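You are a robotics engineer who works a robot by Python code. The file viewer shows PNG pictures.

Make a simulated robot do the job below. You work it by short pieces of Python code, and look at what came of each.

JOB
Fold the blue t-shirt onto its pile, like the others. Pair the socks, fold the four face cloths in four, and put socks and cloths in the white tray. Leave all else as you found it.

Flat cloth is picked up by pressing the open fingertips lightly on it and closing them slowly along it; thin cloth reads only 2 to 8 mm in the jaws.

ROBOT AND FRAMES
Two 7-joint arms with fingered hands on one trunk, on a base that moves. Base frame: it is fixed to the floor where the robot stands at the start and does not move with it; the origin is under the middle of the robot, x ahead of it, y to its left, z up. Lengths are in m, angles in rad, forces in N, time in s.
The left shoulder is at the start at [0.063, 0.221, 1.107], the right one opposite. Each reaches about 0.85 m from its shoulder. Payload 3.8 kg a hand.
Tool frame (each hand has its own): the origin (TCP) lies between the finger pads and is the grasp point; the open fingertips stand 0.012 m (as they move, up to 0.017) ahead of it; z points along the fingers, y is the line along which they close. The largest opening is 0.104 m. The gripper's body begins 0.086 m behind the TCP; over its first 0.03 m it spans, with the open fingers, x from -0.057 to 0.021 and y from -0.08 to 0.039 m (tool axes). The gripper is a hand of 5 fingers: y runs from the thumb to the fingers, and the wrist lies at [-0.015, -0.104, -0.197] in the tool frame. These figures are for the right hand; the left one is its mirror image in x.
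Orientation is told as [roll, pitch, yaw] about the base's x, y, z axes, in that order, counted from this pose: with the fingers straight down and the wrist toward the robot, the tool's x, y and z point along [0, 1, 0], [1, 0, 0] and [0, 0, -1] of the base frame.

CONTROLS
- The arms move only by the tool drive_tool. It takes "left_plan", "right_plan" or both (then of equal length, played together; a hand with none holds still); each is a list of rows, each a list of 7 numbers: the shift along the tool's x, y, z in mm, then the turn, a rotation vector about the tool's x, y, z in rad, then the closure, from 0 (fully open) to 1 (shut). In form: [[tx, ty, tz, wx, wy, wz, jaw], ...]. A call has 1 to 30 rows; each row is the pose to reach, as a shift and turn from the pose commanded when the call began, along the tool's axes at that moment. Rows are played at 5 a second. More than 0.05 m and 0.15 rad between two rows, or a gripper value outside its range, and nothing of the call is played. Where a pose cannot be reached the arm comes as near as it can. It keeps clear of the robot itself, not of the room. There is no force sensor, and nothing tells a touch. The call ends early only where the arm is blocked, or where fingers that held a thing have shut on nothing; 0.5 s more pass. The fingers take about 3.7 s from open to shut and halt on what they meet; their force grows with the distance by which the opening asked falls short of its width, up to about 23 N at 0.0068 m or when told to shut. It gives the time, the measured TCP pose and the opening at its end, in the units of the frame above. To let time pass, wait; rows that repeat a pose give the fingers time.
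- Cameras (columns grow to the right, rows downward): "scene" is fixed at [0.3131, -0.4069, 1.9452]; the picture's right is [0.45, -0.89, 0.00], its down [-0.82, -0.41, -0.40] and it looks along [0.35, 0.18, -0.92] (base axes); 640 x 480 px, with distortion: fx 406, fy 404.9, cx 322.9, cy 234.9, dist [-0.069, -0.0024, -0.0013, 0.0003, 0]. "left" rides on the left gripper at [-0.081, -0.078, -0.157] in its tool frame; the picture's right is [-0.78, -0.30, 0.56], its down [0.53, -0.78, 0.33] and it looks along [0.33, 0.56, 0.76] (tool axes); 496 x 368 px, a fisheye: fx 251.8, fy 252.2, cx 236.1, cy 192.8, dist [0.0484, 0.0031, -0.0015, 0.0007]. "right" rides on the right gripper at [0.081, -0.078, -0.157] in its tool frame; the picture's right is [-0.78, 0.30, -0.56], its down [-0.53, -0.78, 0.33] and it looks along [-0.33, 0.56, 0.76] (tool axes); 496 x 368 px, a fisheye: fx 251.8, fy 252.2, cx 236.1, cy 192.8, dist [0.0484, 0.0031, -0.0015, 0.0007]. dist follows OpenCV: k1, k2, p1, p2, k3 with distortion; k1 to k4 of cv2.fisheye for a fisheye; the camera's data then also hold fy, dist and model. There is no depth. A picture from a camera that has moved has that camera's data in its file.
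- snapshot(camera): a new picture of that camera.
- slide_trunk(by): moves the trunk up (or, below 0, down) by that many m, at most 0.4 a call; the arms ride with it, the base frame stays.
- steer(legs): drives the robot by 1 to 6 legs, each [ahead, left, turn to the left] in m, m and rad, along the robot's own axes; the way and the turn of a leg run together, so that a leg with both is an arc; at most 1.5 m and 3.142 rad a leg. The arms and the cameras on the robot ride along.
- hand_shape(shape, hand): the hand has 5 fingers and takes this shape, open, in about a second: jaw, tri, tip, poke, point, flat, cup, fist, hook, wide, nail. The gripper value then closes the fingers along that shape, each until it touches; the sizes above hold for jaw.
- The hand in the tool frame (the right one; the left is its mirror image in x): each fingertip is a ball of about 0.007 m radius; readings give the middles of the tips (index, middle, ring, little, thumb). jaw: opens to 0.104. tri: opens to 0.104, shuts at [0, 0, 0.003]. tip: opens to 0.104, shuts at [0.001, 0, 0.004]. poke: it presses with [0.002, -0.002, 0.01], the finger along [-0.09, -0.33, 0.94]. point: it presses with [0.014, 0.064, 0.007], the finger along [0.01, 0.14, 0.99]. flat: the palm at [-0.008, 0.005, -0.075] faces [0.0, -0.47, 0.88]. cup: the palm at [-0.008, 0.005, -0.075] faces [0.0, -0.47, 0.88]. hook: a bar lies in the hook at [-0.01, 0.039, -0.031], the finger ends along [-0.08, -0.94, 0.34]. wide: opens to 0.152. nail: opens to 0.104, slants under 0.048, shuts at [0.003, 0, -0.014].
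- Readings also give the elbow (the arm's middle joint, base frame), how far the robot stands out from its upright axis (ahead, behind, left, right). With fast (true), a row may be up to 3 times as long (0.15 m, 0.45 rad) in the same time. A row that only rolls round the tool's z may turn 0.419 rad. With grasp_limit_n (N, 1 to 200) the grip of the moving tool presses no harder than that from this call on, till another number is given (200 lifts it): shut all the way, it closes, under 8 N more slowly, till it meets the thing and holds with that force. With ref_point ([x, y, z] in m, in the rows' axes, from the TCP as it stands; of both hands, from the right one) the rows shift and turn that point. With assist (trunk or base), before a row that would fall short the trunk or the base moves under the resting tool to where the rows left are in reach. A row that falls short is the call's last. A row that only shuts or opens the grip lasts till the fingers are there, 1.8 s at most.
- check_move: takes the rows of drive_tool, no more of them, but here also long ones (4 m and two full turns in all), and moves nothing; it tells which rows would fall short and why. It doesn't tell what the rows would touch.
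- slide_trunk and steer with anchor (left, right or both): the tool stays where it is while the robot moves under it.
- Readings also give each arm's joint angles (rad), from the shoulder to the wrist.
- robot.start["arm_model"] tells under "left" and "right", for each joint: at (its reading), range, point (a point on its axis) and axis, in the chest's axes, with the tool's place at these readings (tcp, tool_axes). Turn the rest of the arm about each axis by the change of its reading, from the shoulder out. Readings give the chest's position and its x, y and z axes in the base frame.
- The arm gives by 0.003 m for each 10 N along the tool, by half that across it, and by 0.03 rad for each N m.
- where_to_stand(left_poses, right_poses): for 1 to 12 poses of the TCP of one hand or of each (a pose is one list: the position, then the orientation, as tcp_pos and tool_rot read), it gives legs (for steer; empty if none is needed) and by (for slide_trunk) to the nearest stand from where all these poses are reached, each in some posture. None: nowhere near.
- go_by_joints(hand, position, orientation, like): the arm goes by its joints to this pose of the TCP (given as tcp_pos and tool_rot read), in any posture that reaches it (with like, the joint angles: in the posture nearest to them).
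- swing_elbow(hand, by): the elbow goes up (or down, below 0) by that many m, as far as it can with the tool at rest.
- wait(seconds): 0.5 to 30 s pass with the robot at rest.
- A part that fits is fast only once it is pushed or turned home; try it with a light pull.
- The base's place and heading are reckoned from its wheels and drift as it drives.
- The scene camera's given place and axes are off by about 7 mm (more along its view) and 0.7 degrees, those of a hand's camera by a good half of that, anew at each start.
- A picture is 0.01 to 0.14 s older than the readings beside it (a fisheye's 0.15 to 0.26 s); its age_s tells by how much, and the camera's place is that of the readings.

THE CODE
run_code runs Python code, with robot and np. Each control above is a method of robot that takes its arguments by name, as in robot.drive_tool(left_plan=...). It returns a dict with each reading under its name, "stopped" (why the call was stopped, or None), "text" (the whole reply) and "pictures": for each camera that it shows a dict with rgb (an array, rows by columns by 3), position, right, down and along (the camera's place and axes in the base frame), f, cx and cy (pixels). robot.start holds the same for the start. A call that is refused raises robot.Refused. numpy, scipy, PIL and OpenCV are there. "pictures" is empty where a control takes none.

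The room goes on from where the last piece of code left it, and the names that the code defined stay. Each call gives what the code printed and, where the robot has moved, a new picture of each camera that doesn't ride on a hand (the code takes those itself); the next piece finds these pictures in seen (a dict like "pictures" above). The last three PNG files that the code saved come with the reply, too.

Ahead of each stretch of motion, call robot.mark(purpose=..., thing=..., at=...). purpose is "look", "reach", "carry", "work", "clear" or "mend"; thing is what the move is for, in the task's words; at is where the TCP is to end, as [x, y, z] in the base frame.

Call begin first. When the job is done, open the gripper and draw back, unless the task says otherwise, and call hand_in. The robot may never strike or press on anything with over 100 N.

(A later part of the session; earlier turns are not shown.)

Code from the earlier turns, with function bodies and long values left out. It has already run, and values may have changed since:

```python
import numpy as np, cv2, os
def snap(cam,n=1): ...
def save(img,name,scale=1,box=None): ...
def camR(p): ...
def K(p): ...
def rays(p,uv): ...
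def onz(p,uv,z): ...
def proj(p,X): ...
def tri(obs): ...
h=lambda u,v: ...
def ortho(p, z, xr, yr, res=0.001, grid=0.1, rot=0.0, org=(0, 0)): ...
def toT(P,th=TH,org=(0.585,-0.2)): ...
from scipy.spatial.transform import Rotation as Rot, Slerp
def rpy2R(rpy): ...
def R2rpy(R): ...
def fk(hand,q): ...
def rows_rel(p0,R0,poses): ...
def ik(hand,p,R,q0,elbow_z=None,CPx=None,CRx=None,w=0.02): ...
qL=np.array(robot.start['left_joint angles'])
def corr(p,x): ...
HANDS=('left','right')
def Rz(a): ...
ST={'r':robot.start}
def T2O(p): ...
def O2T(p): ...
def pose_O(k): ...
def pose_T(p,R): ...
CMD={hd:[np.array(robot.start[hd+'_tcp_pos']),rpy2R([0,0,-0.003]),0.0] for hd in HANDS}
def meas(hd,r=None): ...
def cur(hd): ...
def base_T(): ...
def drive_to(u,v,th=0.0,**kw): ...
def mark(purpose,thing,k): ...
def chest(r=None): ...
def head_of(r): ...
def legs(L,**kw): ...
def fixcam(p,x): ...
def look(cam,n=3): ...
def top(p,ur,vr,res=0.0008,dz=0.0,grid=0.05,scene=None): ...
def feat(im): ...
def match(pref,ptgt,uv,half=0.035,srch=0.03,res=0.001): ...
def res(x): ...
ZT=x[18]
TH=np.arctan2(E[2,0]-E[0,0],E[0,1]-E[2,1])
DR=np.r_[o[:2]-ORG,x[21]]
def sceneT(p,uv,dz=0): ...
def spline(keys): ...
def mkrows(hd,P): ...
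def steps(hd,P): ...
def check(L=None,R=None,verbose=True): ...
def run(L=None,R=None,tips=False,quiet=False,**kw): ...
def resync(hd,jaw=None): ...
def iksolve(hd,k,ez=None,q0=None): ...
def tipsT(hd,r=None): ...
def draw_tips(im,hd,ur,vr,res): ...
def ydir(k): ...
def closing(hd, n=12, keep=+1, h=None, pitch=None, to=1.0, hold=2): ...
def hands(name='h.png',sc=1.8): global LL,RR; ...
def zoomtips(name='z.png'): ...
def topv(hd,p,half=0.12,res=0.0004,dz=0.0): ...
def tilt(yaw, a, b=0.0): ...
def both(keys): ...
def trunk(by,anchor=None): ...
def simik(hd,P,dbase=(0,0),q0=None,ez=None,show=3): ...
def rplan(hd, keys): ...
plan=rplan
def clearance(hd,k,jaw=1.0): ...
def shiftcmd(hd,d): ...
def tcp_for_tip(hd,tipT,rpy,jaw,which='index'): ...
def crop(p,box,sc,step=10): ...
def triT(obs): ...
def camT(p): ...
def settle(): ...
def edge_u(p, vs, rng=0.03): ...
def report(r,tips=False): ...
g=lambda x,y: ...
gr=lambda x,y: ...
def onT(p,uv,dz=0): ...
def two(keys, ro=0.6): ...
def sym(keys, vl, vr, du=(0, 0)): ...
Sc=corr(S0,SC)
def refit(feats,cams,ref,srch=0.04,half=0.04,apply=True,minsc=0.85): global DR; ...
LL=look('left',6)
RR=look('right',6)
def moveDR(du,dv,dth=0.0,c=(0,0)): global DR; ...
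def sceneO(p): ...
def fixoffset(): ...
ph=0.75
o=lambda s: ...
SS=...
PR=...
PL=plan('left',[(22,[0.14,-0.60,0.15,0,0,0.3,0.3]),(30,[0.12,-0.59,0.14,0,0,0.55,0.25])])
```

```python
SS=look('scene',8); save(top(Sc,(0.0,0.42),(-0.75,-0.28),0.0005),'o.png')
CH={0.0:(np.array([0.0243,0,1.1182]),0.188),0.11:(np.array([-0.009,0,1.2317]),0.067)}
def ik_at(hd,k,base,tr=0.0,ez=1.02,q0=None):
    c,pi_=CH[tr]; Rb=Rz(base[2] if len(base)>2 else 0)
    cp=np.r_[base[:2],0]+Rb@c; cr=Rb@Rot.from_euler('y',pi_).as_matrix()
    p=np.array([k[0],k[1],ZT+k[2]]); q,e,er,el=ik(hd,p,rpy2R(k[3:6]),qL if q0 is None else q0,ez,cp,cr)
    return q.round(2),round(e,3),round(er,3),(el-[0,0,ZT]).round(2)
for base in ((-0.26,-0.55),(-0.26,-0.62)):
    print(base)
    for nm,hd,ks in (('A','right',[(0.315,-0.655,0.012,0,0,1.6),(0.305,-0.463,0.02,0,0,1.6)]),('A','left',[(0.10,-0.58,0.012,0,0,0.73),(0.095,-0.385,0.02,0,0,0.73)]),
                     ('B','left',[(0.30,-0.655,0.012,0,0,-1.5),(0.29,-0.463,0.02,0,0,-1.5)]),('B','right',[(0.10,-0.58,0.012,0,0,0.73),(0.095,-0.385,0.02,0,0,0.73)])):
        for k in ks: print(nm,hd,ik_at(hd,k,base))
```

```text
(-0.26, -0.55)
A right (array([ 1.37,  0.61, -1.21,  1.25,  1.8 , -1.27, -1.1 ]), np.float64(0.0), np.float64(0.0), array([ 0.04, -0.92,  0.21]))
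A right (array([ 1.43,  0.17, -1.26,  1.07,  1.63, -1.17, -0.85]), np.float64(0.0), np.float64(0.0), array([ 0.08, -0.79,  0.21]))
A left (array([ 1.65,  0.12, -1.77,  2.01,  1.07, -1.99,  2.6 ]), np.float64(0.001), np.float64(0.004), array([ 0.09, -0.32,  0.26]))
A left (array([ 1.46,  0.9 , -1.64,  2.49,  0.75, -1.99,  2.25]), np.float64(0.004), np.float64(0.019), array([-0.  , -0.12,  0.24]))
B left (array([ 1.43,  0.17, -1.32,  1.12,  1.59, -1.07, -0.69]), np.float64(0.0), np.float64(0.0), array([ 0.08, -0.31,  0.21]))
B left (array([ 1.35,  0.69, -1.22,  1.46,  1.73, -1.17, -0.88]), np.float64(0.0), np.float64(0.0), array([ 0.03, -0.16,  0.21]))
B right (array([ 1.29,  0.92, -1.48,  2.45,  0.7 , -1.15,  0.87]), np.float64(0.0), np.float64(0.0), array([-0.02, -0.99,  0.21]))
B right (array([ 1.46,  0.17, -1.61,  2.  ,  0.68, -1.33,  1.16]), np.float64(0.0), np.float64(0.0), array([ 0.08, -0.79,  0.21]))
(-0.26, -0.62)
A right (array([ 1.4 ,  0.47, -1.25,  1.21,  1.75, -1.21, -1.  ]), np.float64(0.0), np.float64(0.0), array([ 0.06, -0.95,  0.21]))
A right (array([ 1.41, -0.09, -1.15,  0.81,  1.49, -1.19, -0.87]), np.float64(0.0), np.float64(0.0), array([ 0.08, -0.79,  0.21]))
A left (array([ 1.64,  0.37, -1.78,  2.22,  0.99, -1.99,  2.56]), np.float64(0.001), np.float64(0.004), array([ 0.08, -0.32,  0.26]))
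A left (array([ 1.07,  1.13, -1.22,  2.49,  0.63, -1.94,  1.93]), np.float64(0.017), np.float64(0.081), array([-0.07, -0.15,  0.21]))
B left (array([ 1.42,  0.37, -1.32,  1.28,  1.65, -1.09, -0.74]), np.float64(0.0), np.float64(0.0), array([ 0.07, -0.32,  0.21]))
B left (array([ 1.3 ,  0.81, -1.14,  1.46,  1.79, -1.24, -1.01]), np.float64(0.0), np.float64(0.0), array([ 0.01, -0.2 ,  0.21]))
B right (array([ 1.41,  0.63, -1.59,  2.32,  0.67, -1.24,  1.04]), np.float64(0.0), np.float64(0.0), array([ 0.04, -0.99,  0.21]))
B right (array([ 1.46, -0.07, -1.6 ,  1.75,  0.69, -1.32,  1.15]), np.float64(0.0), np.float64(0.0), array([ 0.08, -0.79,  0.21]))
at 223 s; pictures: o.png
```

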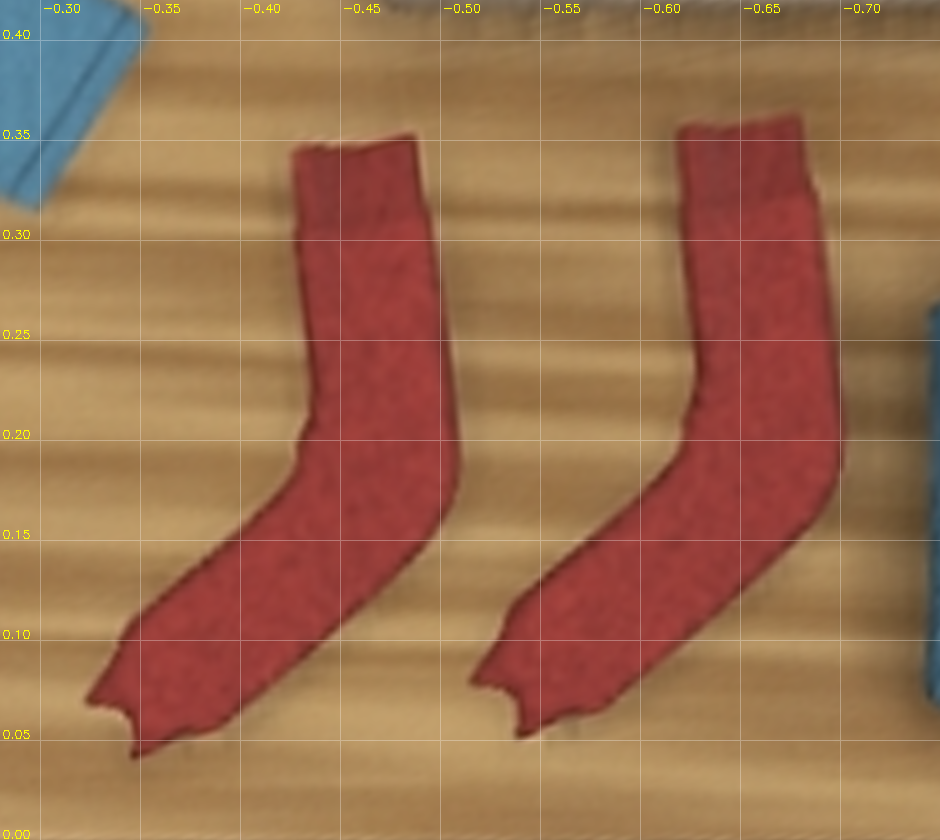

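```python
mark('reach','socks',[0.29,-0.654,0.012])
r=drive_to(-0.26,-0.60,0.0)
kL=[0.29,-0.654,0.155,0,0,-1.47,0.56]; kR=[0.104,-0.587,0.155,0,0,0.73,0.56]
PL=plan('left',[(10,[0.27,-0.46,0.15,0,0,-0.55,0.45]),(22,kL)])
PR=plan('right',[(14,kR),(22,kR)])
if check(PL,PR):
    r=run(PL,PR,quiet=True)
    r=trunk(-0.11)
    hands(); save(np.hstack([topv('left',LL),topv('right',RR)]),'o.png')
```

```text
t 225.4 stopped None base [-0.265 -0.596  0.005]
  left meas [ 0.119 -0.396  0.141  0.005  0.005  0.542] err mm [ 0.3 -0.7  0.8] rot [ 0.002  0.007 -0.004] w 0.0775 elbow z 0.95 q [ 0.12  0.4  -0.36  2.42 -0.14 -1.95  0.9 ]
  right meas [ 0.266 -0.608  0.17  -0.01  -0.009  1.443] err mm [-1.7 -1.9  0.1] rot [ 0.008 -0.011 -0.003] w 0.0505 elbow z 1.06 q [ 0.95  0.29 -0.67  1.41  1.2  -1.49 -0.74]
every row is in reach [(np.float64(0.023), 0.146), (np.float64(0.018), 0.076)]
t 232.2 stopped None base [-0.265 -0.596  0.005]
  left meas [ 0.288 -0.657  0.046 -0.009  0.007 -1.472] err mm [-1.  -3.3 -1.4] rot [ 0.006  0.01  -0.002] w 0.0463 elbow z 0.94 q [ 1.06  0.06 -0.63  1.31  1.01 -1.53 -0.72]
  right meas [ 0.102 -0.59   0.045 -0.    -0.019  0.731] err mm [-1.5 -3.7 -1.6] rot [ 0.013 -0.014  0.001] w 0.0461 elbow z 0.86 q [ 0.56  0.43 -0.78  2.41  0.44 -1.63  0.38]
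[0.4781, -0.8171, 1.1184] [0.9579, 0.2187, -0.186] [-0.189, 0.267]
at 232 s; pictures: scene, h.png, o.png
```

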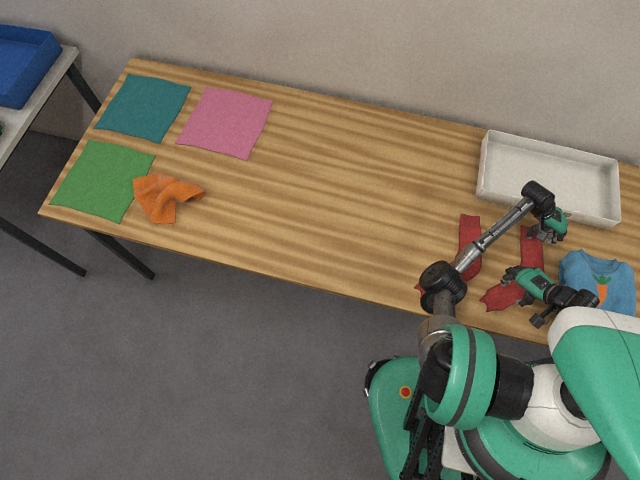

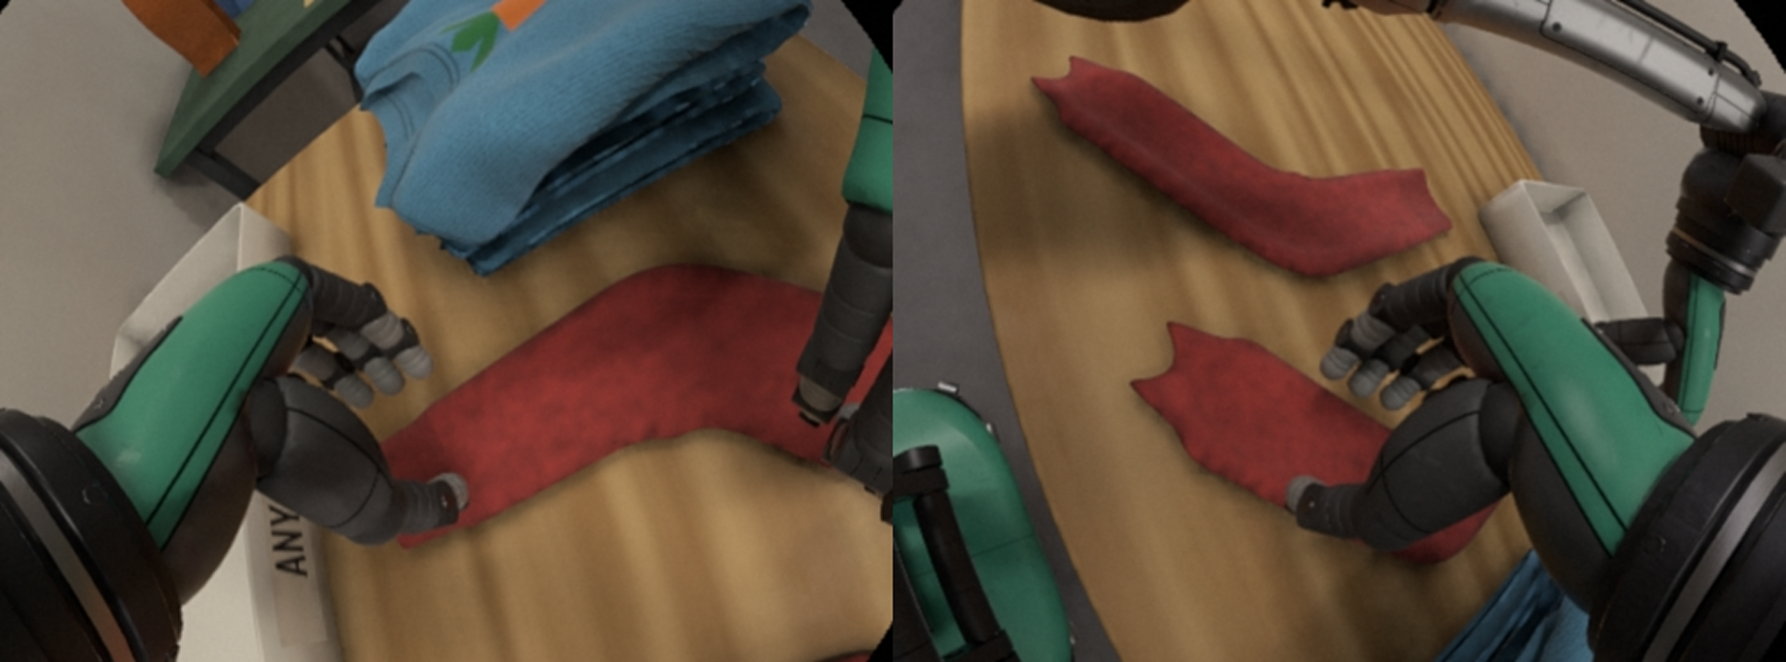

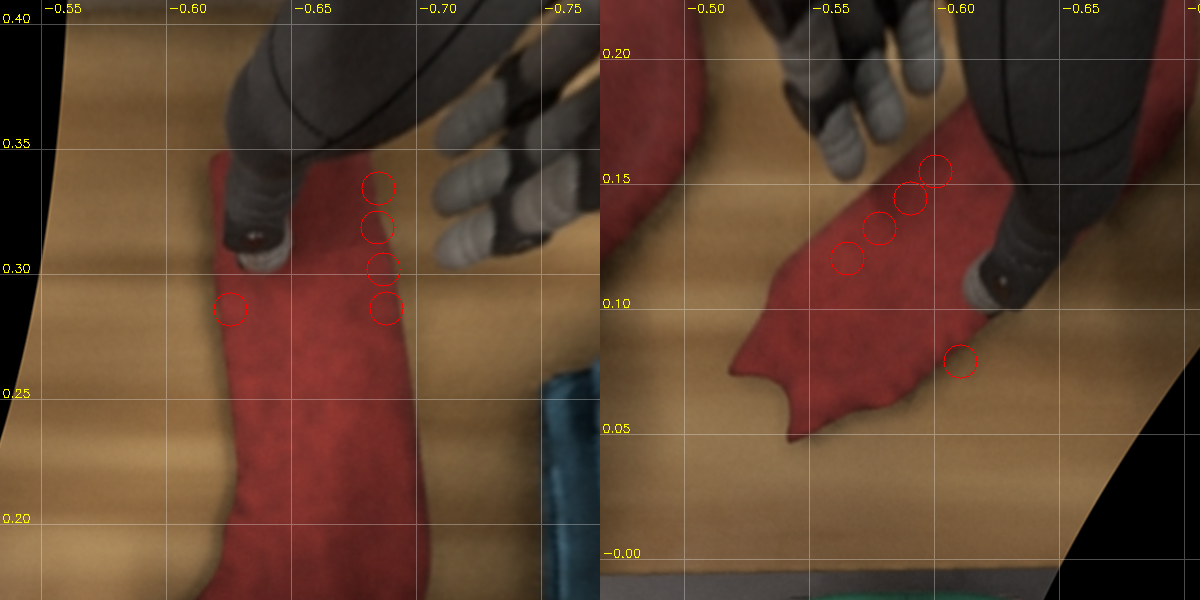

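```python
def trim(hd,dp,dr):
    shiftcmd(hd,dp); Rb=Rz(TH+DR[2]); CMD[hd][1]=Rb@Rot.from_rotvec(dr).as_matrix()@Rb.T@CMD[hd][1]
trim('left',[-0.001,-0.003,-0.001],[0.004,0.008,-0.002]); trim('right',[-0.0015,-0.0035,-0.001],[0.009,-0.012,-0.003])
def elbows(): return {hd:(O2T(ST['r'][hd+'_elbow'])-[0,0,ZT]).round(3) for hd in HANDS}
print(elbows())
def swing(hd,by):
    r=robot.swing_elbow(hand=hd,by=by); ST['r']=r; report(r); print(elbows()); return r
r=swing('right',0.17)
def elbow_pred(hd,P):
    cp,cr=chest(); q=np.array(ST['r'][hd+'_joint angles']); out=[]
    for k in P:
        p,R=pose_O(k); q,e,er,el=ik(hd,p,R,q,None,cp,cr); out.append(O2T(el)-[0,0,ZT])
    out=np.array(out); i=out[:,2].argmin(); return out[i].round(2),out[-1].round(2)
kL=[0.289,-0.656,0.005,0,0.005,-1.47,0.56]; kR=[0.106,-0.583,0.010,0,0.005,0.73,0.56]
P=plan('left',[(5,kL),(15,[0.28,-0.56,0.07,0,0,-1.47,1]),(25,[0.28,-0.464,0.02,0,0,-1.47,1])]); print(elbow_pred('left',P))
P=plan('right',[(5,kR),(15,[0.1,-0.49,0.07,0,0,.73,1]),(25,[0.096,-0.39,0.02,0,0,.73,1])]); print(elbow_pred('right',P))
```

```text
{'left': array([ 0.04 , -0.376,  0.128]), 'right': array([-0.079, -0.92 ,  0.05 ])}
t 233.9 stopped None base [-0.265 -0.596  0.005]
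  left meas [ 0.289 -0.657  0.044 -0.011  0.007 -1.472] err mm [ 0.6 -0.3 -2.5] rot [ 0.002  0.004 -0.   ] w 0.0463 elbow z 0.94 q [ 1.05  0.06 -0.63  1.31  1.01 -1.53 -0.73]
  right meas [ 0.102 -0.59   0.043 -0.    -0.012  0.731] err mm [-0.  -0.8 -2.5] rot [-0.001  0.003  0.004] w 0.0461 elbow z 1.03 q [ 1.41  0.77 -1.5   2.4   0.75 -1.23  0.96]
{'left': array([ 0.04 , -0.377,  0.128]), 'right': array([ 0.019, -1.001,  0.222])}
(array([-0.01, -0.26,  0.1 ]), array([-0.01, -0.26,  0.1 ]))
(array([ 0.08, -0.8 ,  0.2 ]), array([ 0.08, -0.8 ,  0.2 ]))
at 234 s; pictures: scene
```

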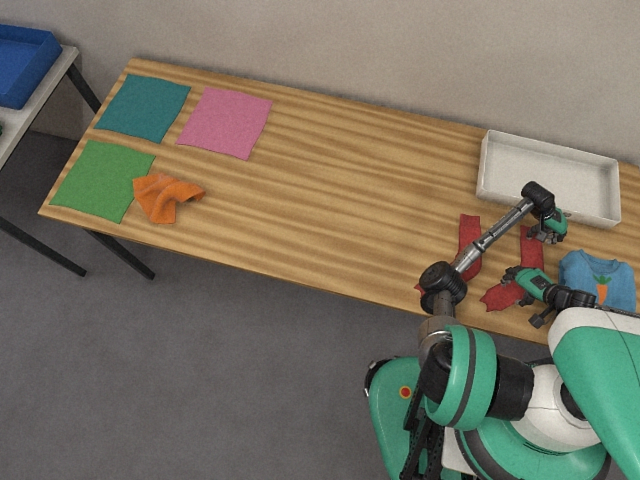

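```python
r=swing('left',0.09)
shiftcmd('left',[0,0,-0.0022]); shiftcmd('right',[0,0,-0.0022])
kL=[0.289,-0.656,0.006,0,0.005,-1.47,0.56]; kR=[0.106,-0.584,0.011,0,0.005,0.73,0.56]
r=run(plan('left',[(6,kL)]),plan('right',[(6,kR)]),tips=True)
```

```text
t 235.3 stopped None base [-0.265 -0.596  0.005]
  left meas [ 0.289 -0.657  0.044 -0.005  0.002 -1.47 ] err mm [ 0.8 -0.6 -2.8] rot [-0.003 -0.003  0.002] w 0.0463 elbow z 1.02 q [ 1.43  0.33 -1.27  1.31  1.58 -1.13 -0.62]
  right meas [ 0.102 -0.591  0.043 -0.    -0.012  0.731] err mm [-0.  -0.9 -2.4] rot [-0.001  0.003  0.004] w 0.0461 elbow z 1.03 q [ 1.4   0.77 -1.5   2.4   0.74 -1.23  0.96]
{'left': array([ 0.074, -0.309,  0.216]), 'right': array([ 0.017, -1.002,  0.223])}
t 237.0 stopped None base [-0.265 -0.596  0.005]
  left meas [ 0.29  -0.657  0.007  0.004  0.002 -1.472] err mm [ 1.1 -0.6  0.8] rot [-0.003 -0.004 -0.002] w 0.0464 elbow z 1.01 q [ 1.37  0.32 -1.28  1.29  1.55 -1.08 -0.66]
    tips [[-0.0056, 0.0309, 0.0039], [0.0102, 0.0313, 0.0041], [0.0273, 0.0307, 0.0012], [0.0425, 0.0324, -0.0126], [0.0005, -0.0312, 0.0024]]
  right meas [ 0.106 -0.585  0.011  0.     0.009  0.731] err mm [ 0.1 -0.6 -0.1] rot [-0.003  0.003  0.001] w 0.0461 elbow z 1.02 q [ 1.37  0.74 -1.56  2.34  0.68 -1.19  0.96]
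    tips [[0.0062, 0.0297, 0.0041], [-0.0112, 0.0302, 0.0037], [-0.0284, 0.031, 0.0007], [-0.0432, 0.0324, -0.0119], [0.0001, -0.0311, 0.0033]]
at 237 s; pictures: scene
```

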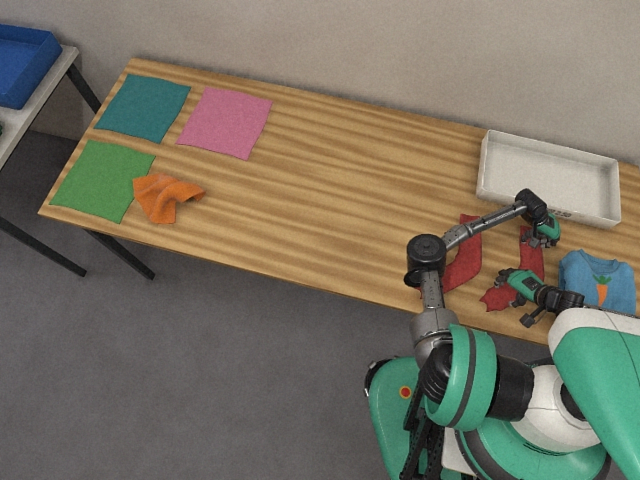

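```python
def zerr(hd): return meas(hd)[2]-cur(hd)[2]
def press(hs,free,want=0.0036):
    for it in range(4):
        Pn={}
        for hd in hs:
            e=zerr(hd)-free[hd]
            if e<want-0.001:
                k=cur(hd); k[2]-=(want-e if e>0.001 else want+0.0005); Pn[hd]=plan(hd,[(2,k)])
        if not Pn: break
        run(Pn.get('left'),Pn.get('right'),quiet=True)
    print('pressed',{hd:(round(meas(hd)[2],4),round(zerr(hd)-free[hd],4)) for hd in hs})
press(HANDS,{'left':-0.0005,'right':-0.0002})
r=run(closing('left',12,0),closing('right',12,0),tips=True,grasp_limit_n=12); hands(); zoomtips()
```

```text
pressed {'left': (np.float64(0.0066), np.float64(0.0034)), 'right': (np.float64(0.0102), np.float64(0.0035))}
t 241.7 stopped None base [-0.265 -0.596  0.005]
  left meas [ 0.29  -0.657  0.006  0.002 -0.002 -1.472] err mm [ 0.8 -1.   2.3] rot [-0.007 -0.003 -0.002] w 0.0084 elbow z 1.01 q [ 1.37  0.32 -1.28  1.29  1.55 -1.08 -0.66]
    tips [[-0.0059, 0.0107, 0.0048], [0.011, 0.0097, 0.0029], [0.0268, 0.0064, -0.0005], [0.043, 0.0075, -0.0119], [-0.0006, -0.0059, 0.0014]]
  right meas [ 0.106 -0.584  0.009 -0.002  0.     0.733] err mm [ 0.2 -0.3  2.2] rot [ 0.002 -0.005  0.003] w 0.0152 elbow z 1.02 q [ 1.37  0.74 -1.57  2.34  0.66 -1.18  0.96]
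    tips [[0.0065, 0.0125, 0.0028], [-0.0111, 0.0141, 0.0019], [-0.0276, 0.0123, -0.0002], [-0.0417, 0.0133, -0.012], [0.0008, -0.0029, -0.0007]]
at 242 s; pictures: scene, h.png, z.png
```

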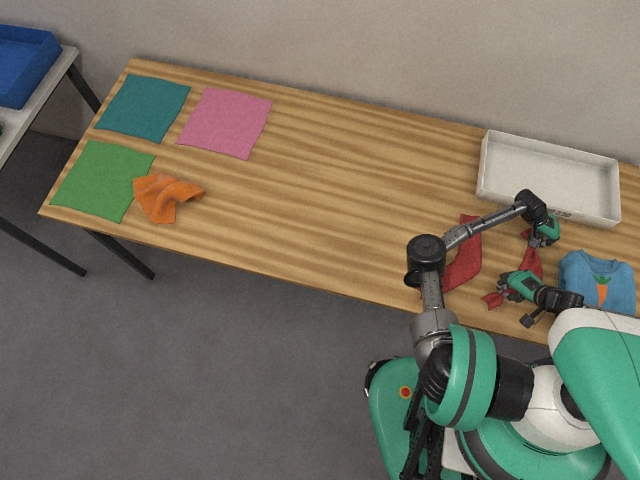

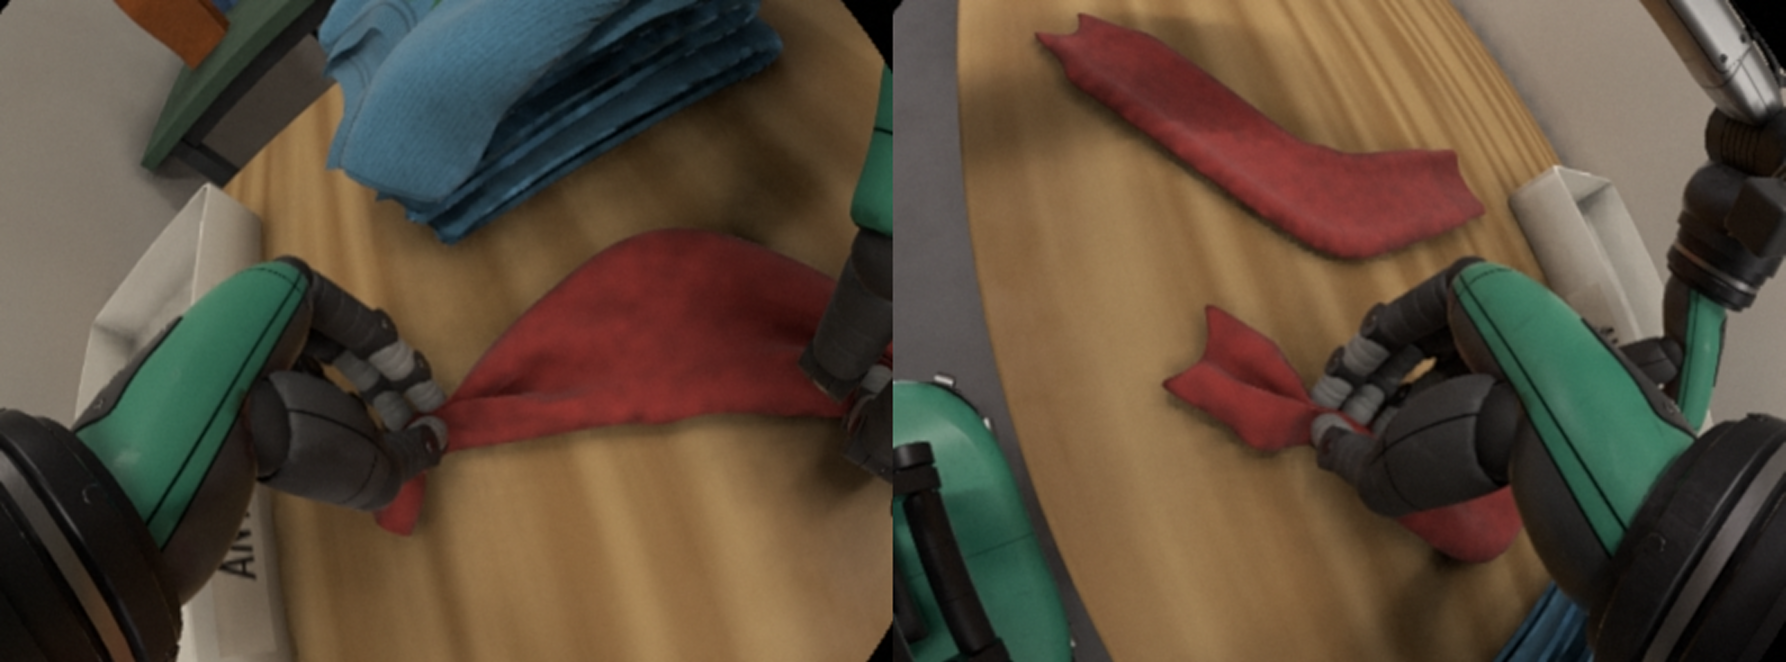

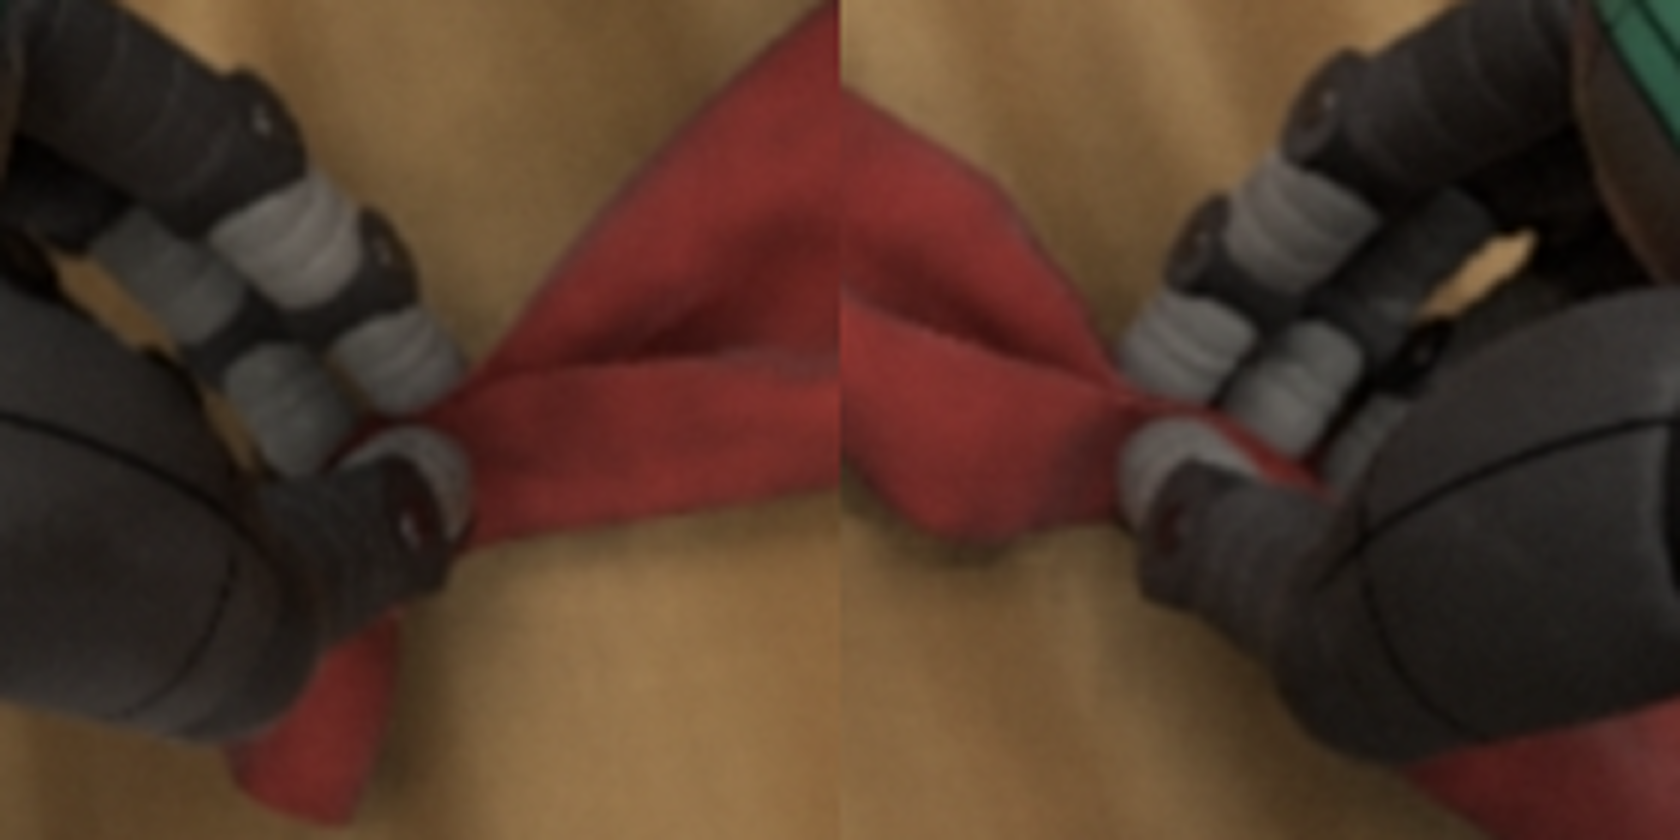

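```python
def offs(hd,keys):
    k0=cur(hd); out=[]
    for n,du,dv,hh,j in keys:
        k=k0.copy(); k[0]+=du; k[1]+=dv; k[2]=hh+(0.003 if hd=='right' else 0); k[6]=j; out.append((n,k))
    return plan(hd,out)
ks=[(5,0,0.01,0.05,1),(11,-0.005,0.11,0.065,1),(16,-0.010,0.187,0.048,1),(21,-0.010,0.192,0.016,1)]
PL,PR=offs('left',ks),offs('right',ks)
mark('carry','socks',PL[-1])
if check(PL,PR):
    r=run(PL,PR); hands(); print(elbows())
    save(np.hstack([topv('left',LL,0.15,0.0005),topv('right',RR,0.15,0.0005)]),'o.png')
```

```text
every row is in reach [(np.float64(0.021), 0.0), (np.float64(0.021), 0.0)]
t 246.3 stopped None base [-0.265 -0.596  0.005]
  left meas [ 0.281 -0.464  0.015 -0.     0.002 -1.47 ] err mm [ 1.9 -0.5 -0.6] rot [-0.003 -0.    -0.   ] w 0.0081 elbow z 1.02 q [ 1.29  0.8  -1.17  1.51  1.75 -1.18 -0.92]
  right meas [ 0.097 -0.393  0.019 -0.002  0.006  0.733] err mm [ 0.8 -0.8 -0.3] rot [-0.002 -0.001  0.003] w 0.0077 elbow z 1.01 q [ 1.43  0.03 -1.59  1.84  0.67 -1.33  1.13]
{'left': array([ 0.005, -0.186,  0.208]), 'right': array([ 0.078, -0.798,  0.203])}
at 246 s; pictures: scene, h.png, o.png
```

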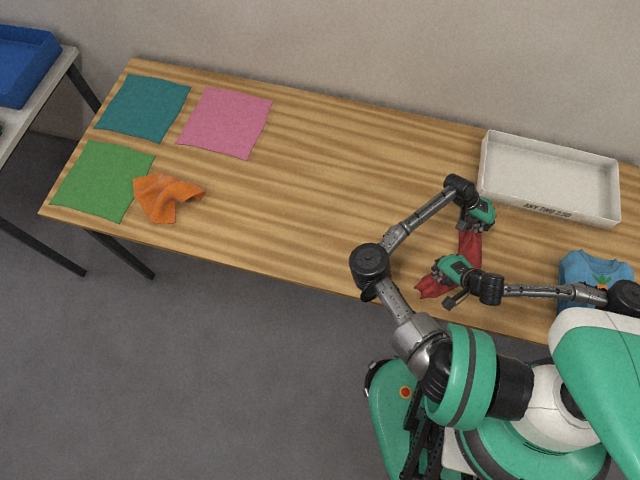

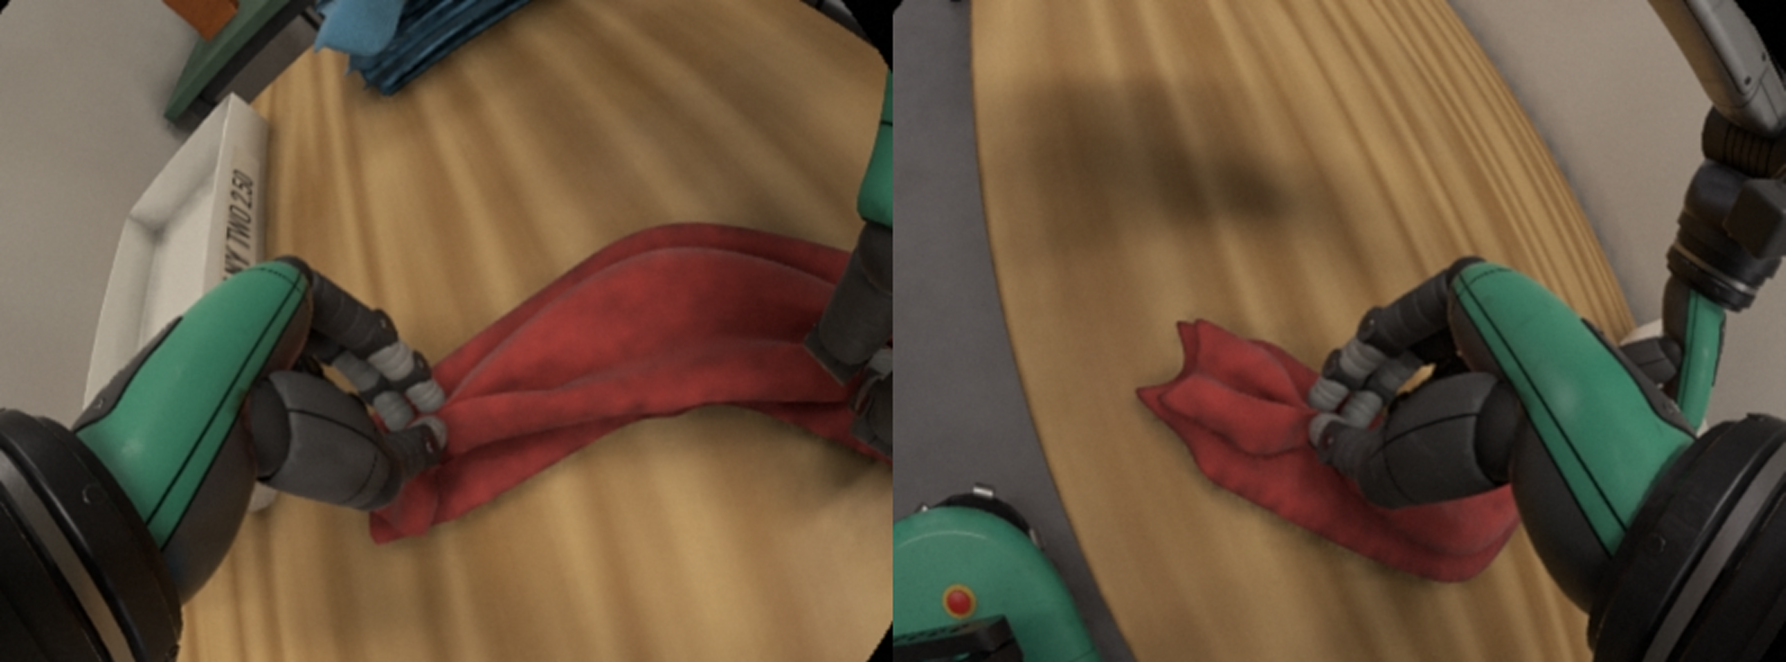

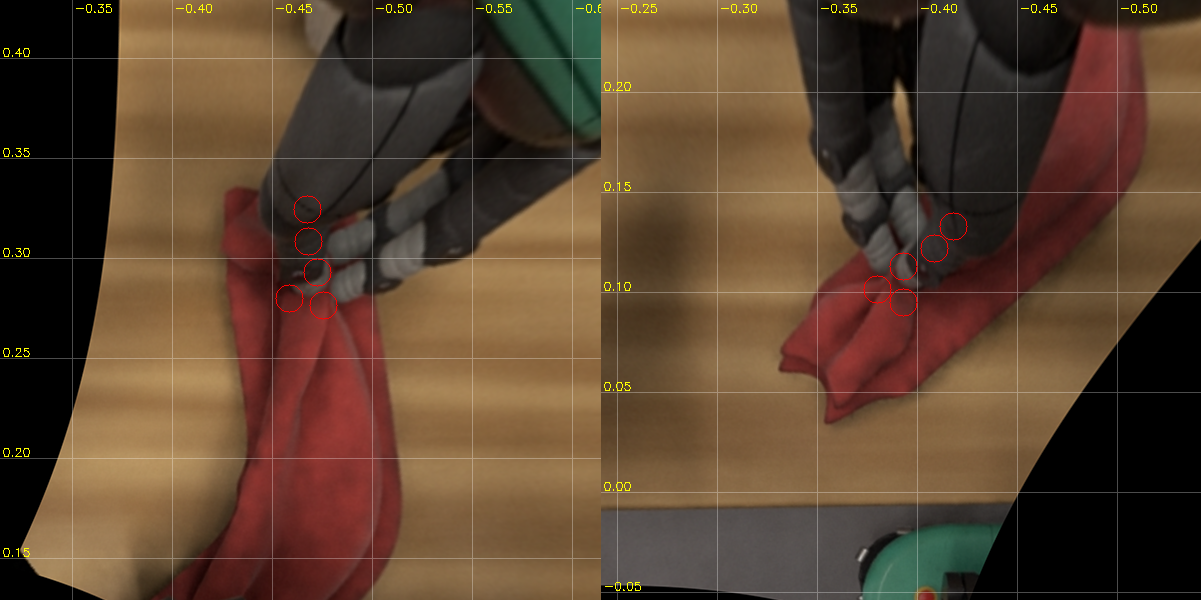

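```python
ks=[(2,0,0,0.013,1),(13,0,0,0.013,0.45),(17,0,0,0.06,0.45)]
PL,PR=offs('left',ks),offs('right',ks)
mark('clear','socks',PL[-1])
r=run(PL,PR,quiet=True)
PL=plan('left',[(4,[0.27,-0.45,0.11,0,0,-1.35,0.45]),(15,[0.2,-0.41,0.15,0,-0.1,-0.6,0.5])])
PR=plan('right',[(4,[0.10,-0.42,0.115,0,0,0.72,0.45]),(15,[0.2,-0.70,0.17,0,-0.1,0.5,0.5])])
if check(PL,PR): r=run(PL,PR)
hands(); SS=look('scene',10); print(elbows())
save(top(SS,(-0.03,0.72),(0.2,0.95),0.0007),'o.png'); save(crop(SS,(115,155,220,240),10,5),'z.png')
```

```text
every row is in reach [(np.float64(0.018), 0.094), (np.float64(0.038), 0.032)]
t 255.4 stopped None base [-0.265 -0.596  0.005]
  left meas [ 0.201 -0.41   0.149  0.004 -0.101 -0.599] err mm [ 1.1 -0.1 -0.8] rot [ 0.003 -0.003  0.001] w 0.053 elbow z 1.09 q [ 1.37  1.39 -1.06  2.29  1.37 -1.    0.34]
  right meas [ 0.2   -0.701  0.17   0.002 -0.101  0.499] err mm [ 0.2 -0.7 -0.1] rot [ 0.002  0.    -0.001] w 0.0529 elbow z 1.07 q [ 1.46  1.06 -1.07  2.31  1.13 -1.28  0.74]
{'left': array([-0.12 , -0.095,  0.282]), 'right': array([-0.035, -1.061,  0.263])}
at 255 s; pictures: scene, h.png, o.png, z.png
```

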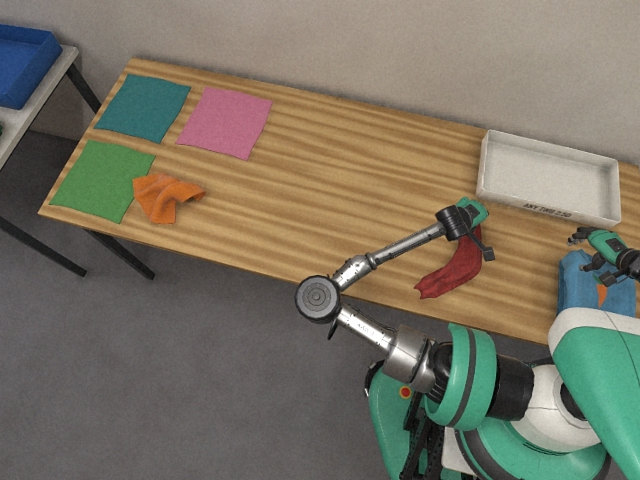

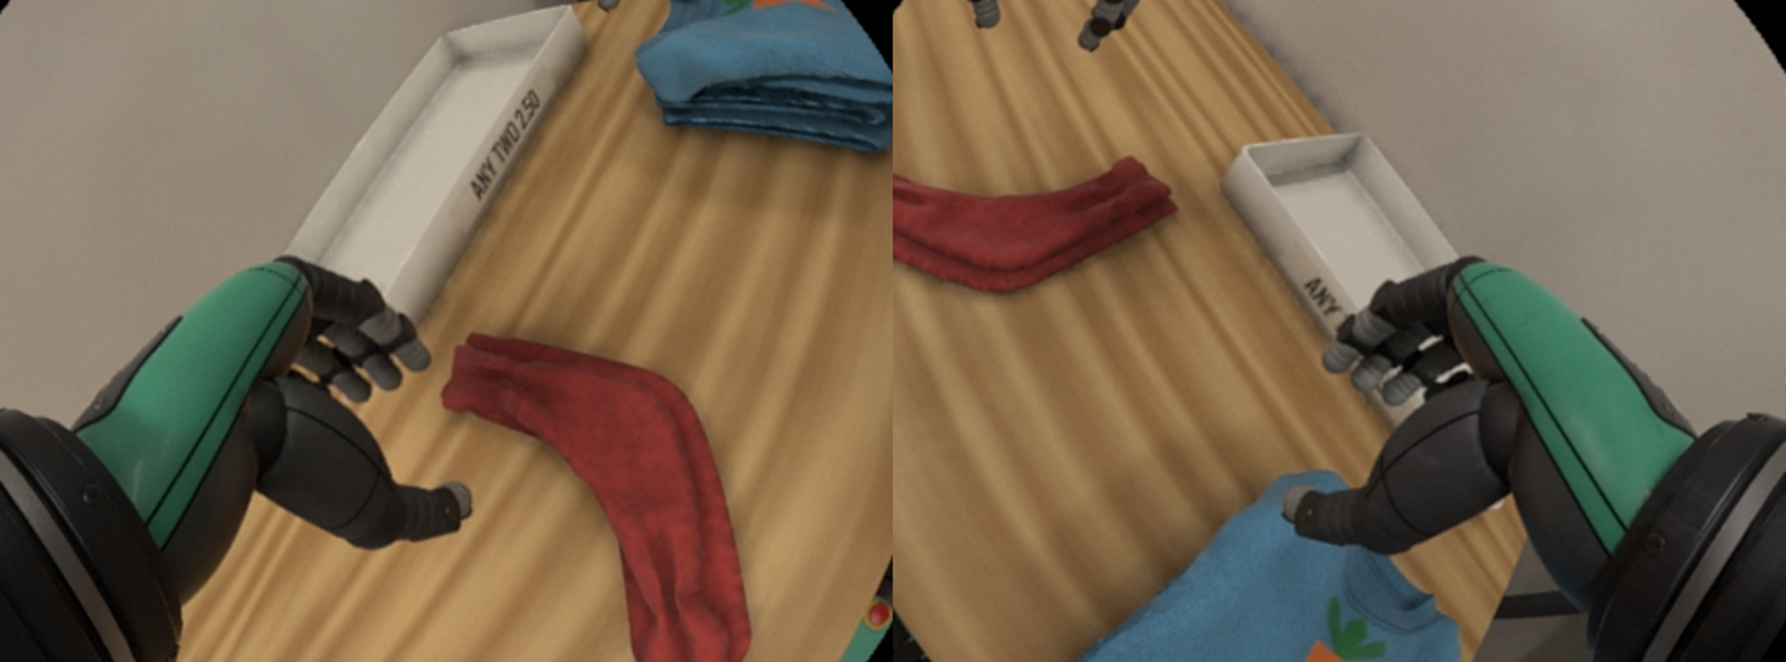

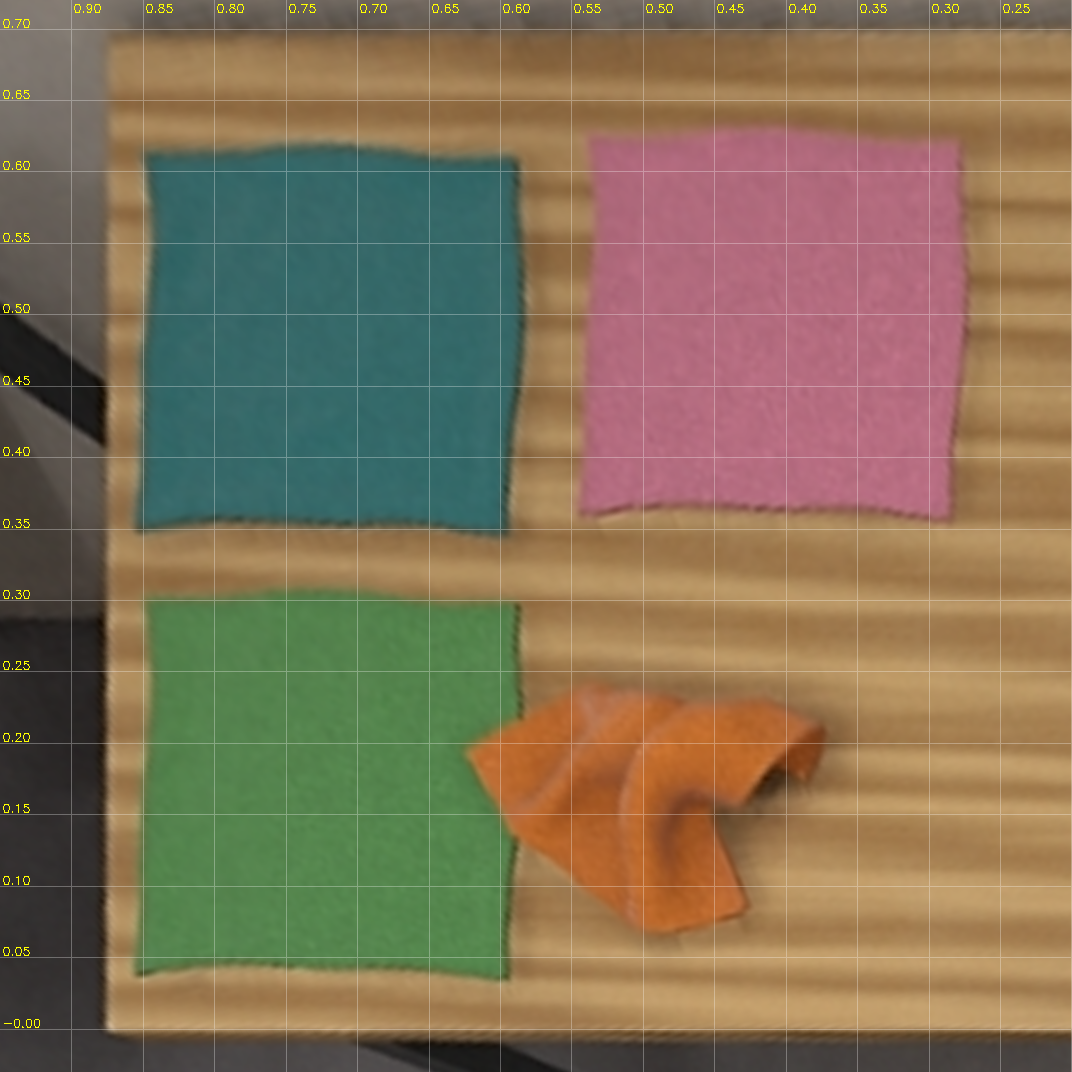

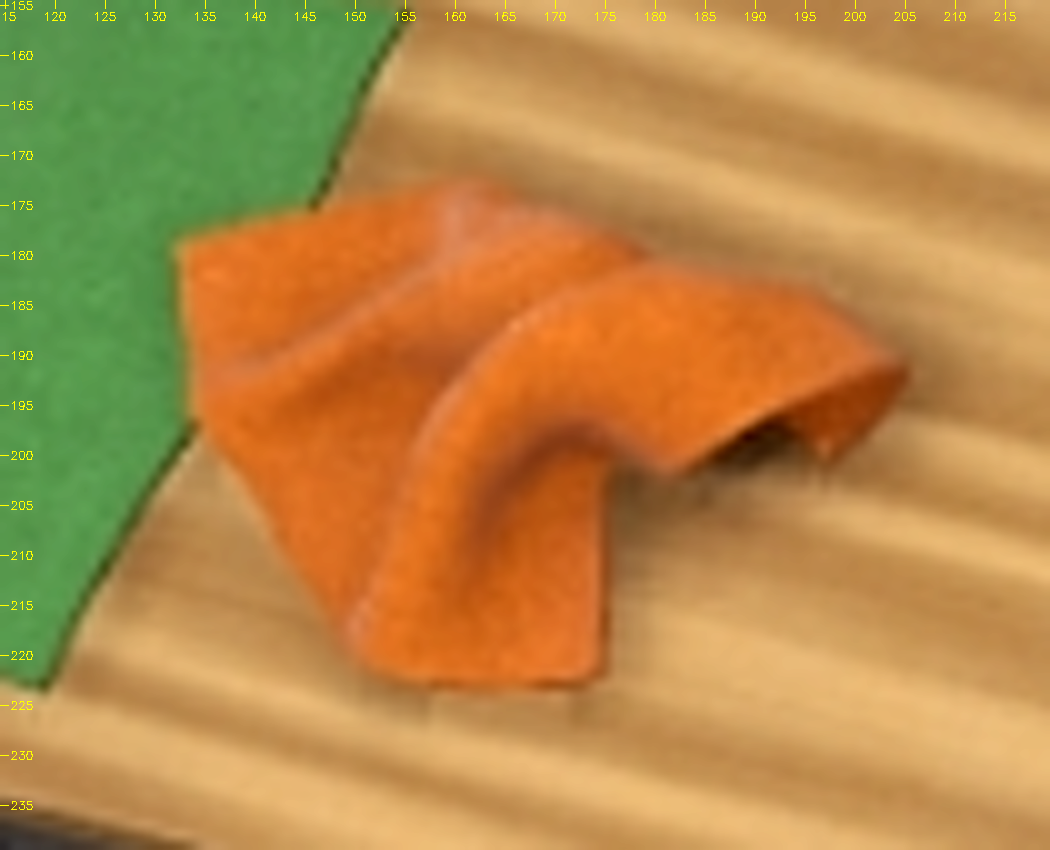

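```python
SS=look('scene',5)
save(SS['rgb'],'s.png',2)
save(top(SS,(-0.1,0.72),(-0.1,0.95),0.001),'t.png',1)
print(base_T(), cur('left'),cur('right'))
print(ST['r']['text'])
```

```text
[-0.265 -0.596  0.005] [ 0.2  -0.41  0.15  0.   -0.1  -0.6   0.5 ] [ 0.2  -0.7   0.17 -0.   -0.1   0.5   0.5 ]
time: 255.4
left_tcp_pos: [0.8646, -0.536, 0.9578]
left_tool_rot: [0.004, -0.101, -0.375]
left_width: 0.053
left_shape: jaw
left_fingertips: [[-0.0066, 0.0344, 0.0039], [0.0111, 0.0346, 0.0037], [0.0285, 0.0344, 0.0003], [0.042, 0.0357, -0.0123], [-0.001, -0.0337, 0.0026]]
left_joint angles: [1.374, 1.386, -1.058, 2.293, 1.372, -1.005, 0.342]
left_elbow: [0.481, -0.3, 1.091]
right_tcp_pos: [0.9283, -0.8196, 0.9785]
right_tool_rot: [0.002, -0.101, 0.723]
right_width: 0.0529
right_shape: jaw
right_fingertips: [[0.0055, 0.0329, 0.0039], [-0.0108, 0.0339, 0.0039], [-0.028, 0.0334, 0.0006], [-0.0423, 0.0361, -0.0125], [0.0001, -0.034, 0.003]]
right_joint angles: [1.456, 1.056, -1.07, 2.314, 1.127, -1.276, 0.737]
right_elbow: [0.7789, -1.2231, 1.0711]
left joints allow a turn about the tool's z of: [3.316, -2.443]
right joints allow a turn about the tool's z of: [2.269, -3.665]
trunk travel left (down, up): [-0.189, 0.267]
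robot x, y, heading: [0.4515, -0.821, 0.229]
stands out: [0.53, 0.38, 0.57, 0.53]
chest position: [0.4789, -0.8169, 1.1183]
chest axes: [[0.9577, 0.2187, -0.1869], [-0.2226, 0.9749, 0.0], [0.1823, 0.0417, 0.9824]]
at 255 s; pictures: s.png, t.png
```

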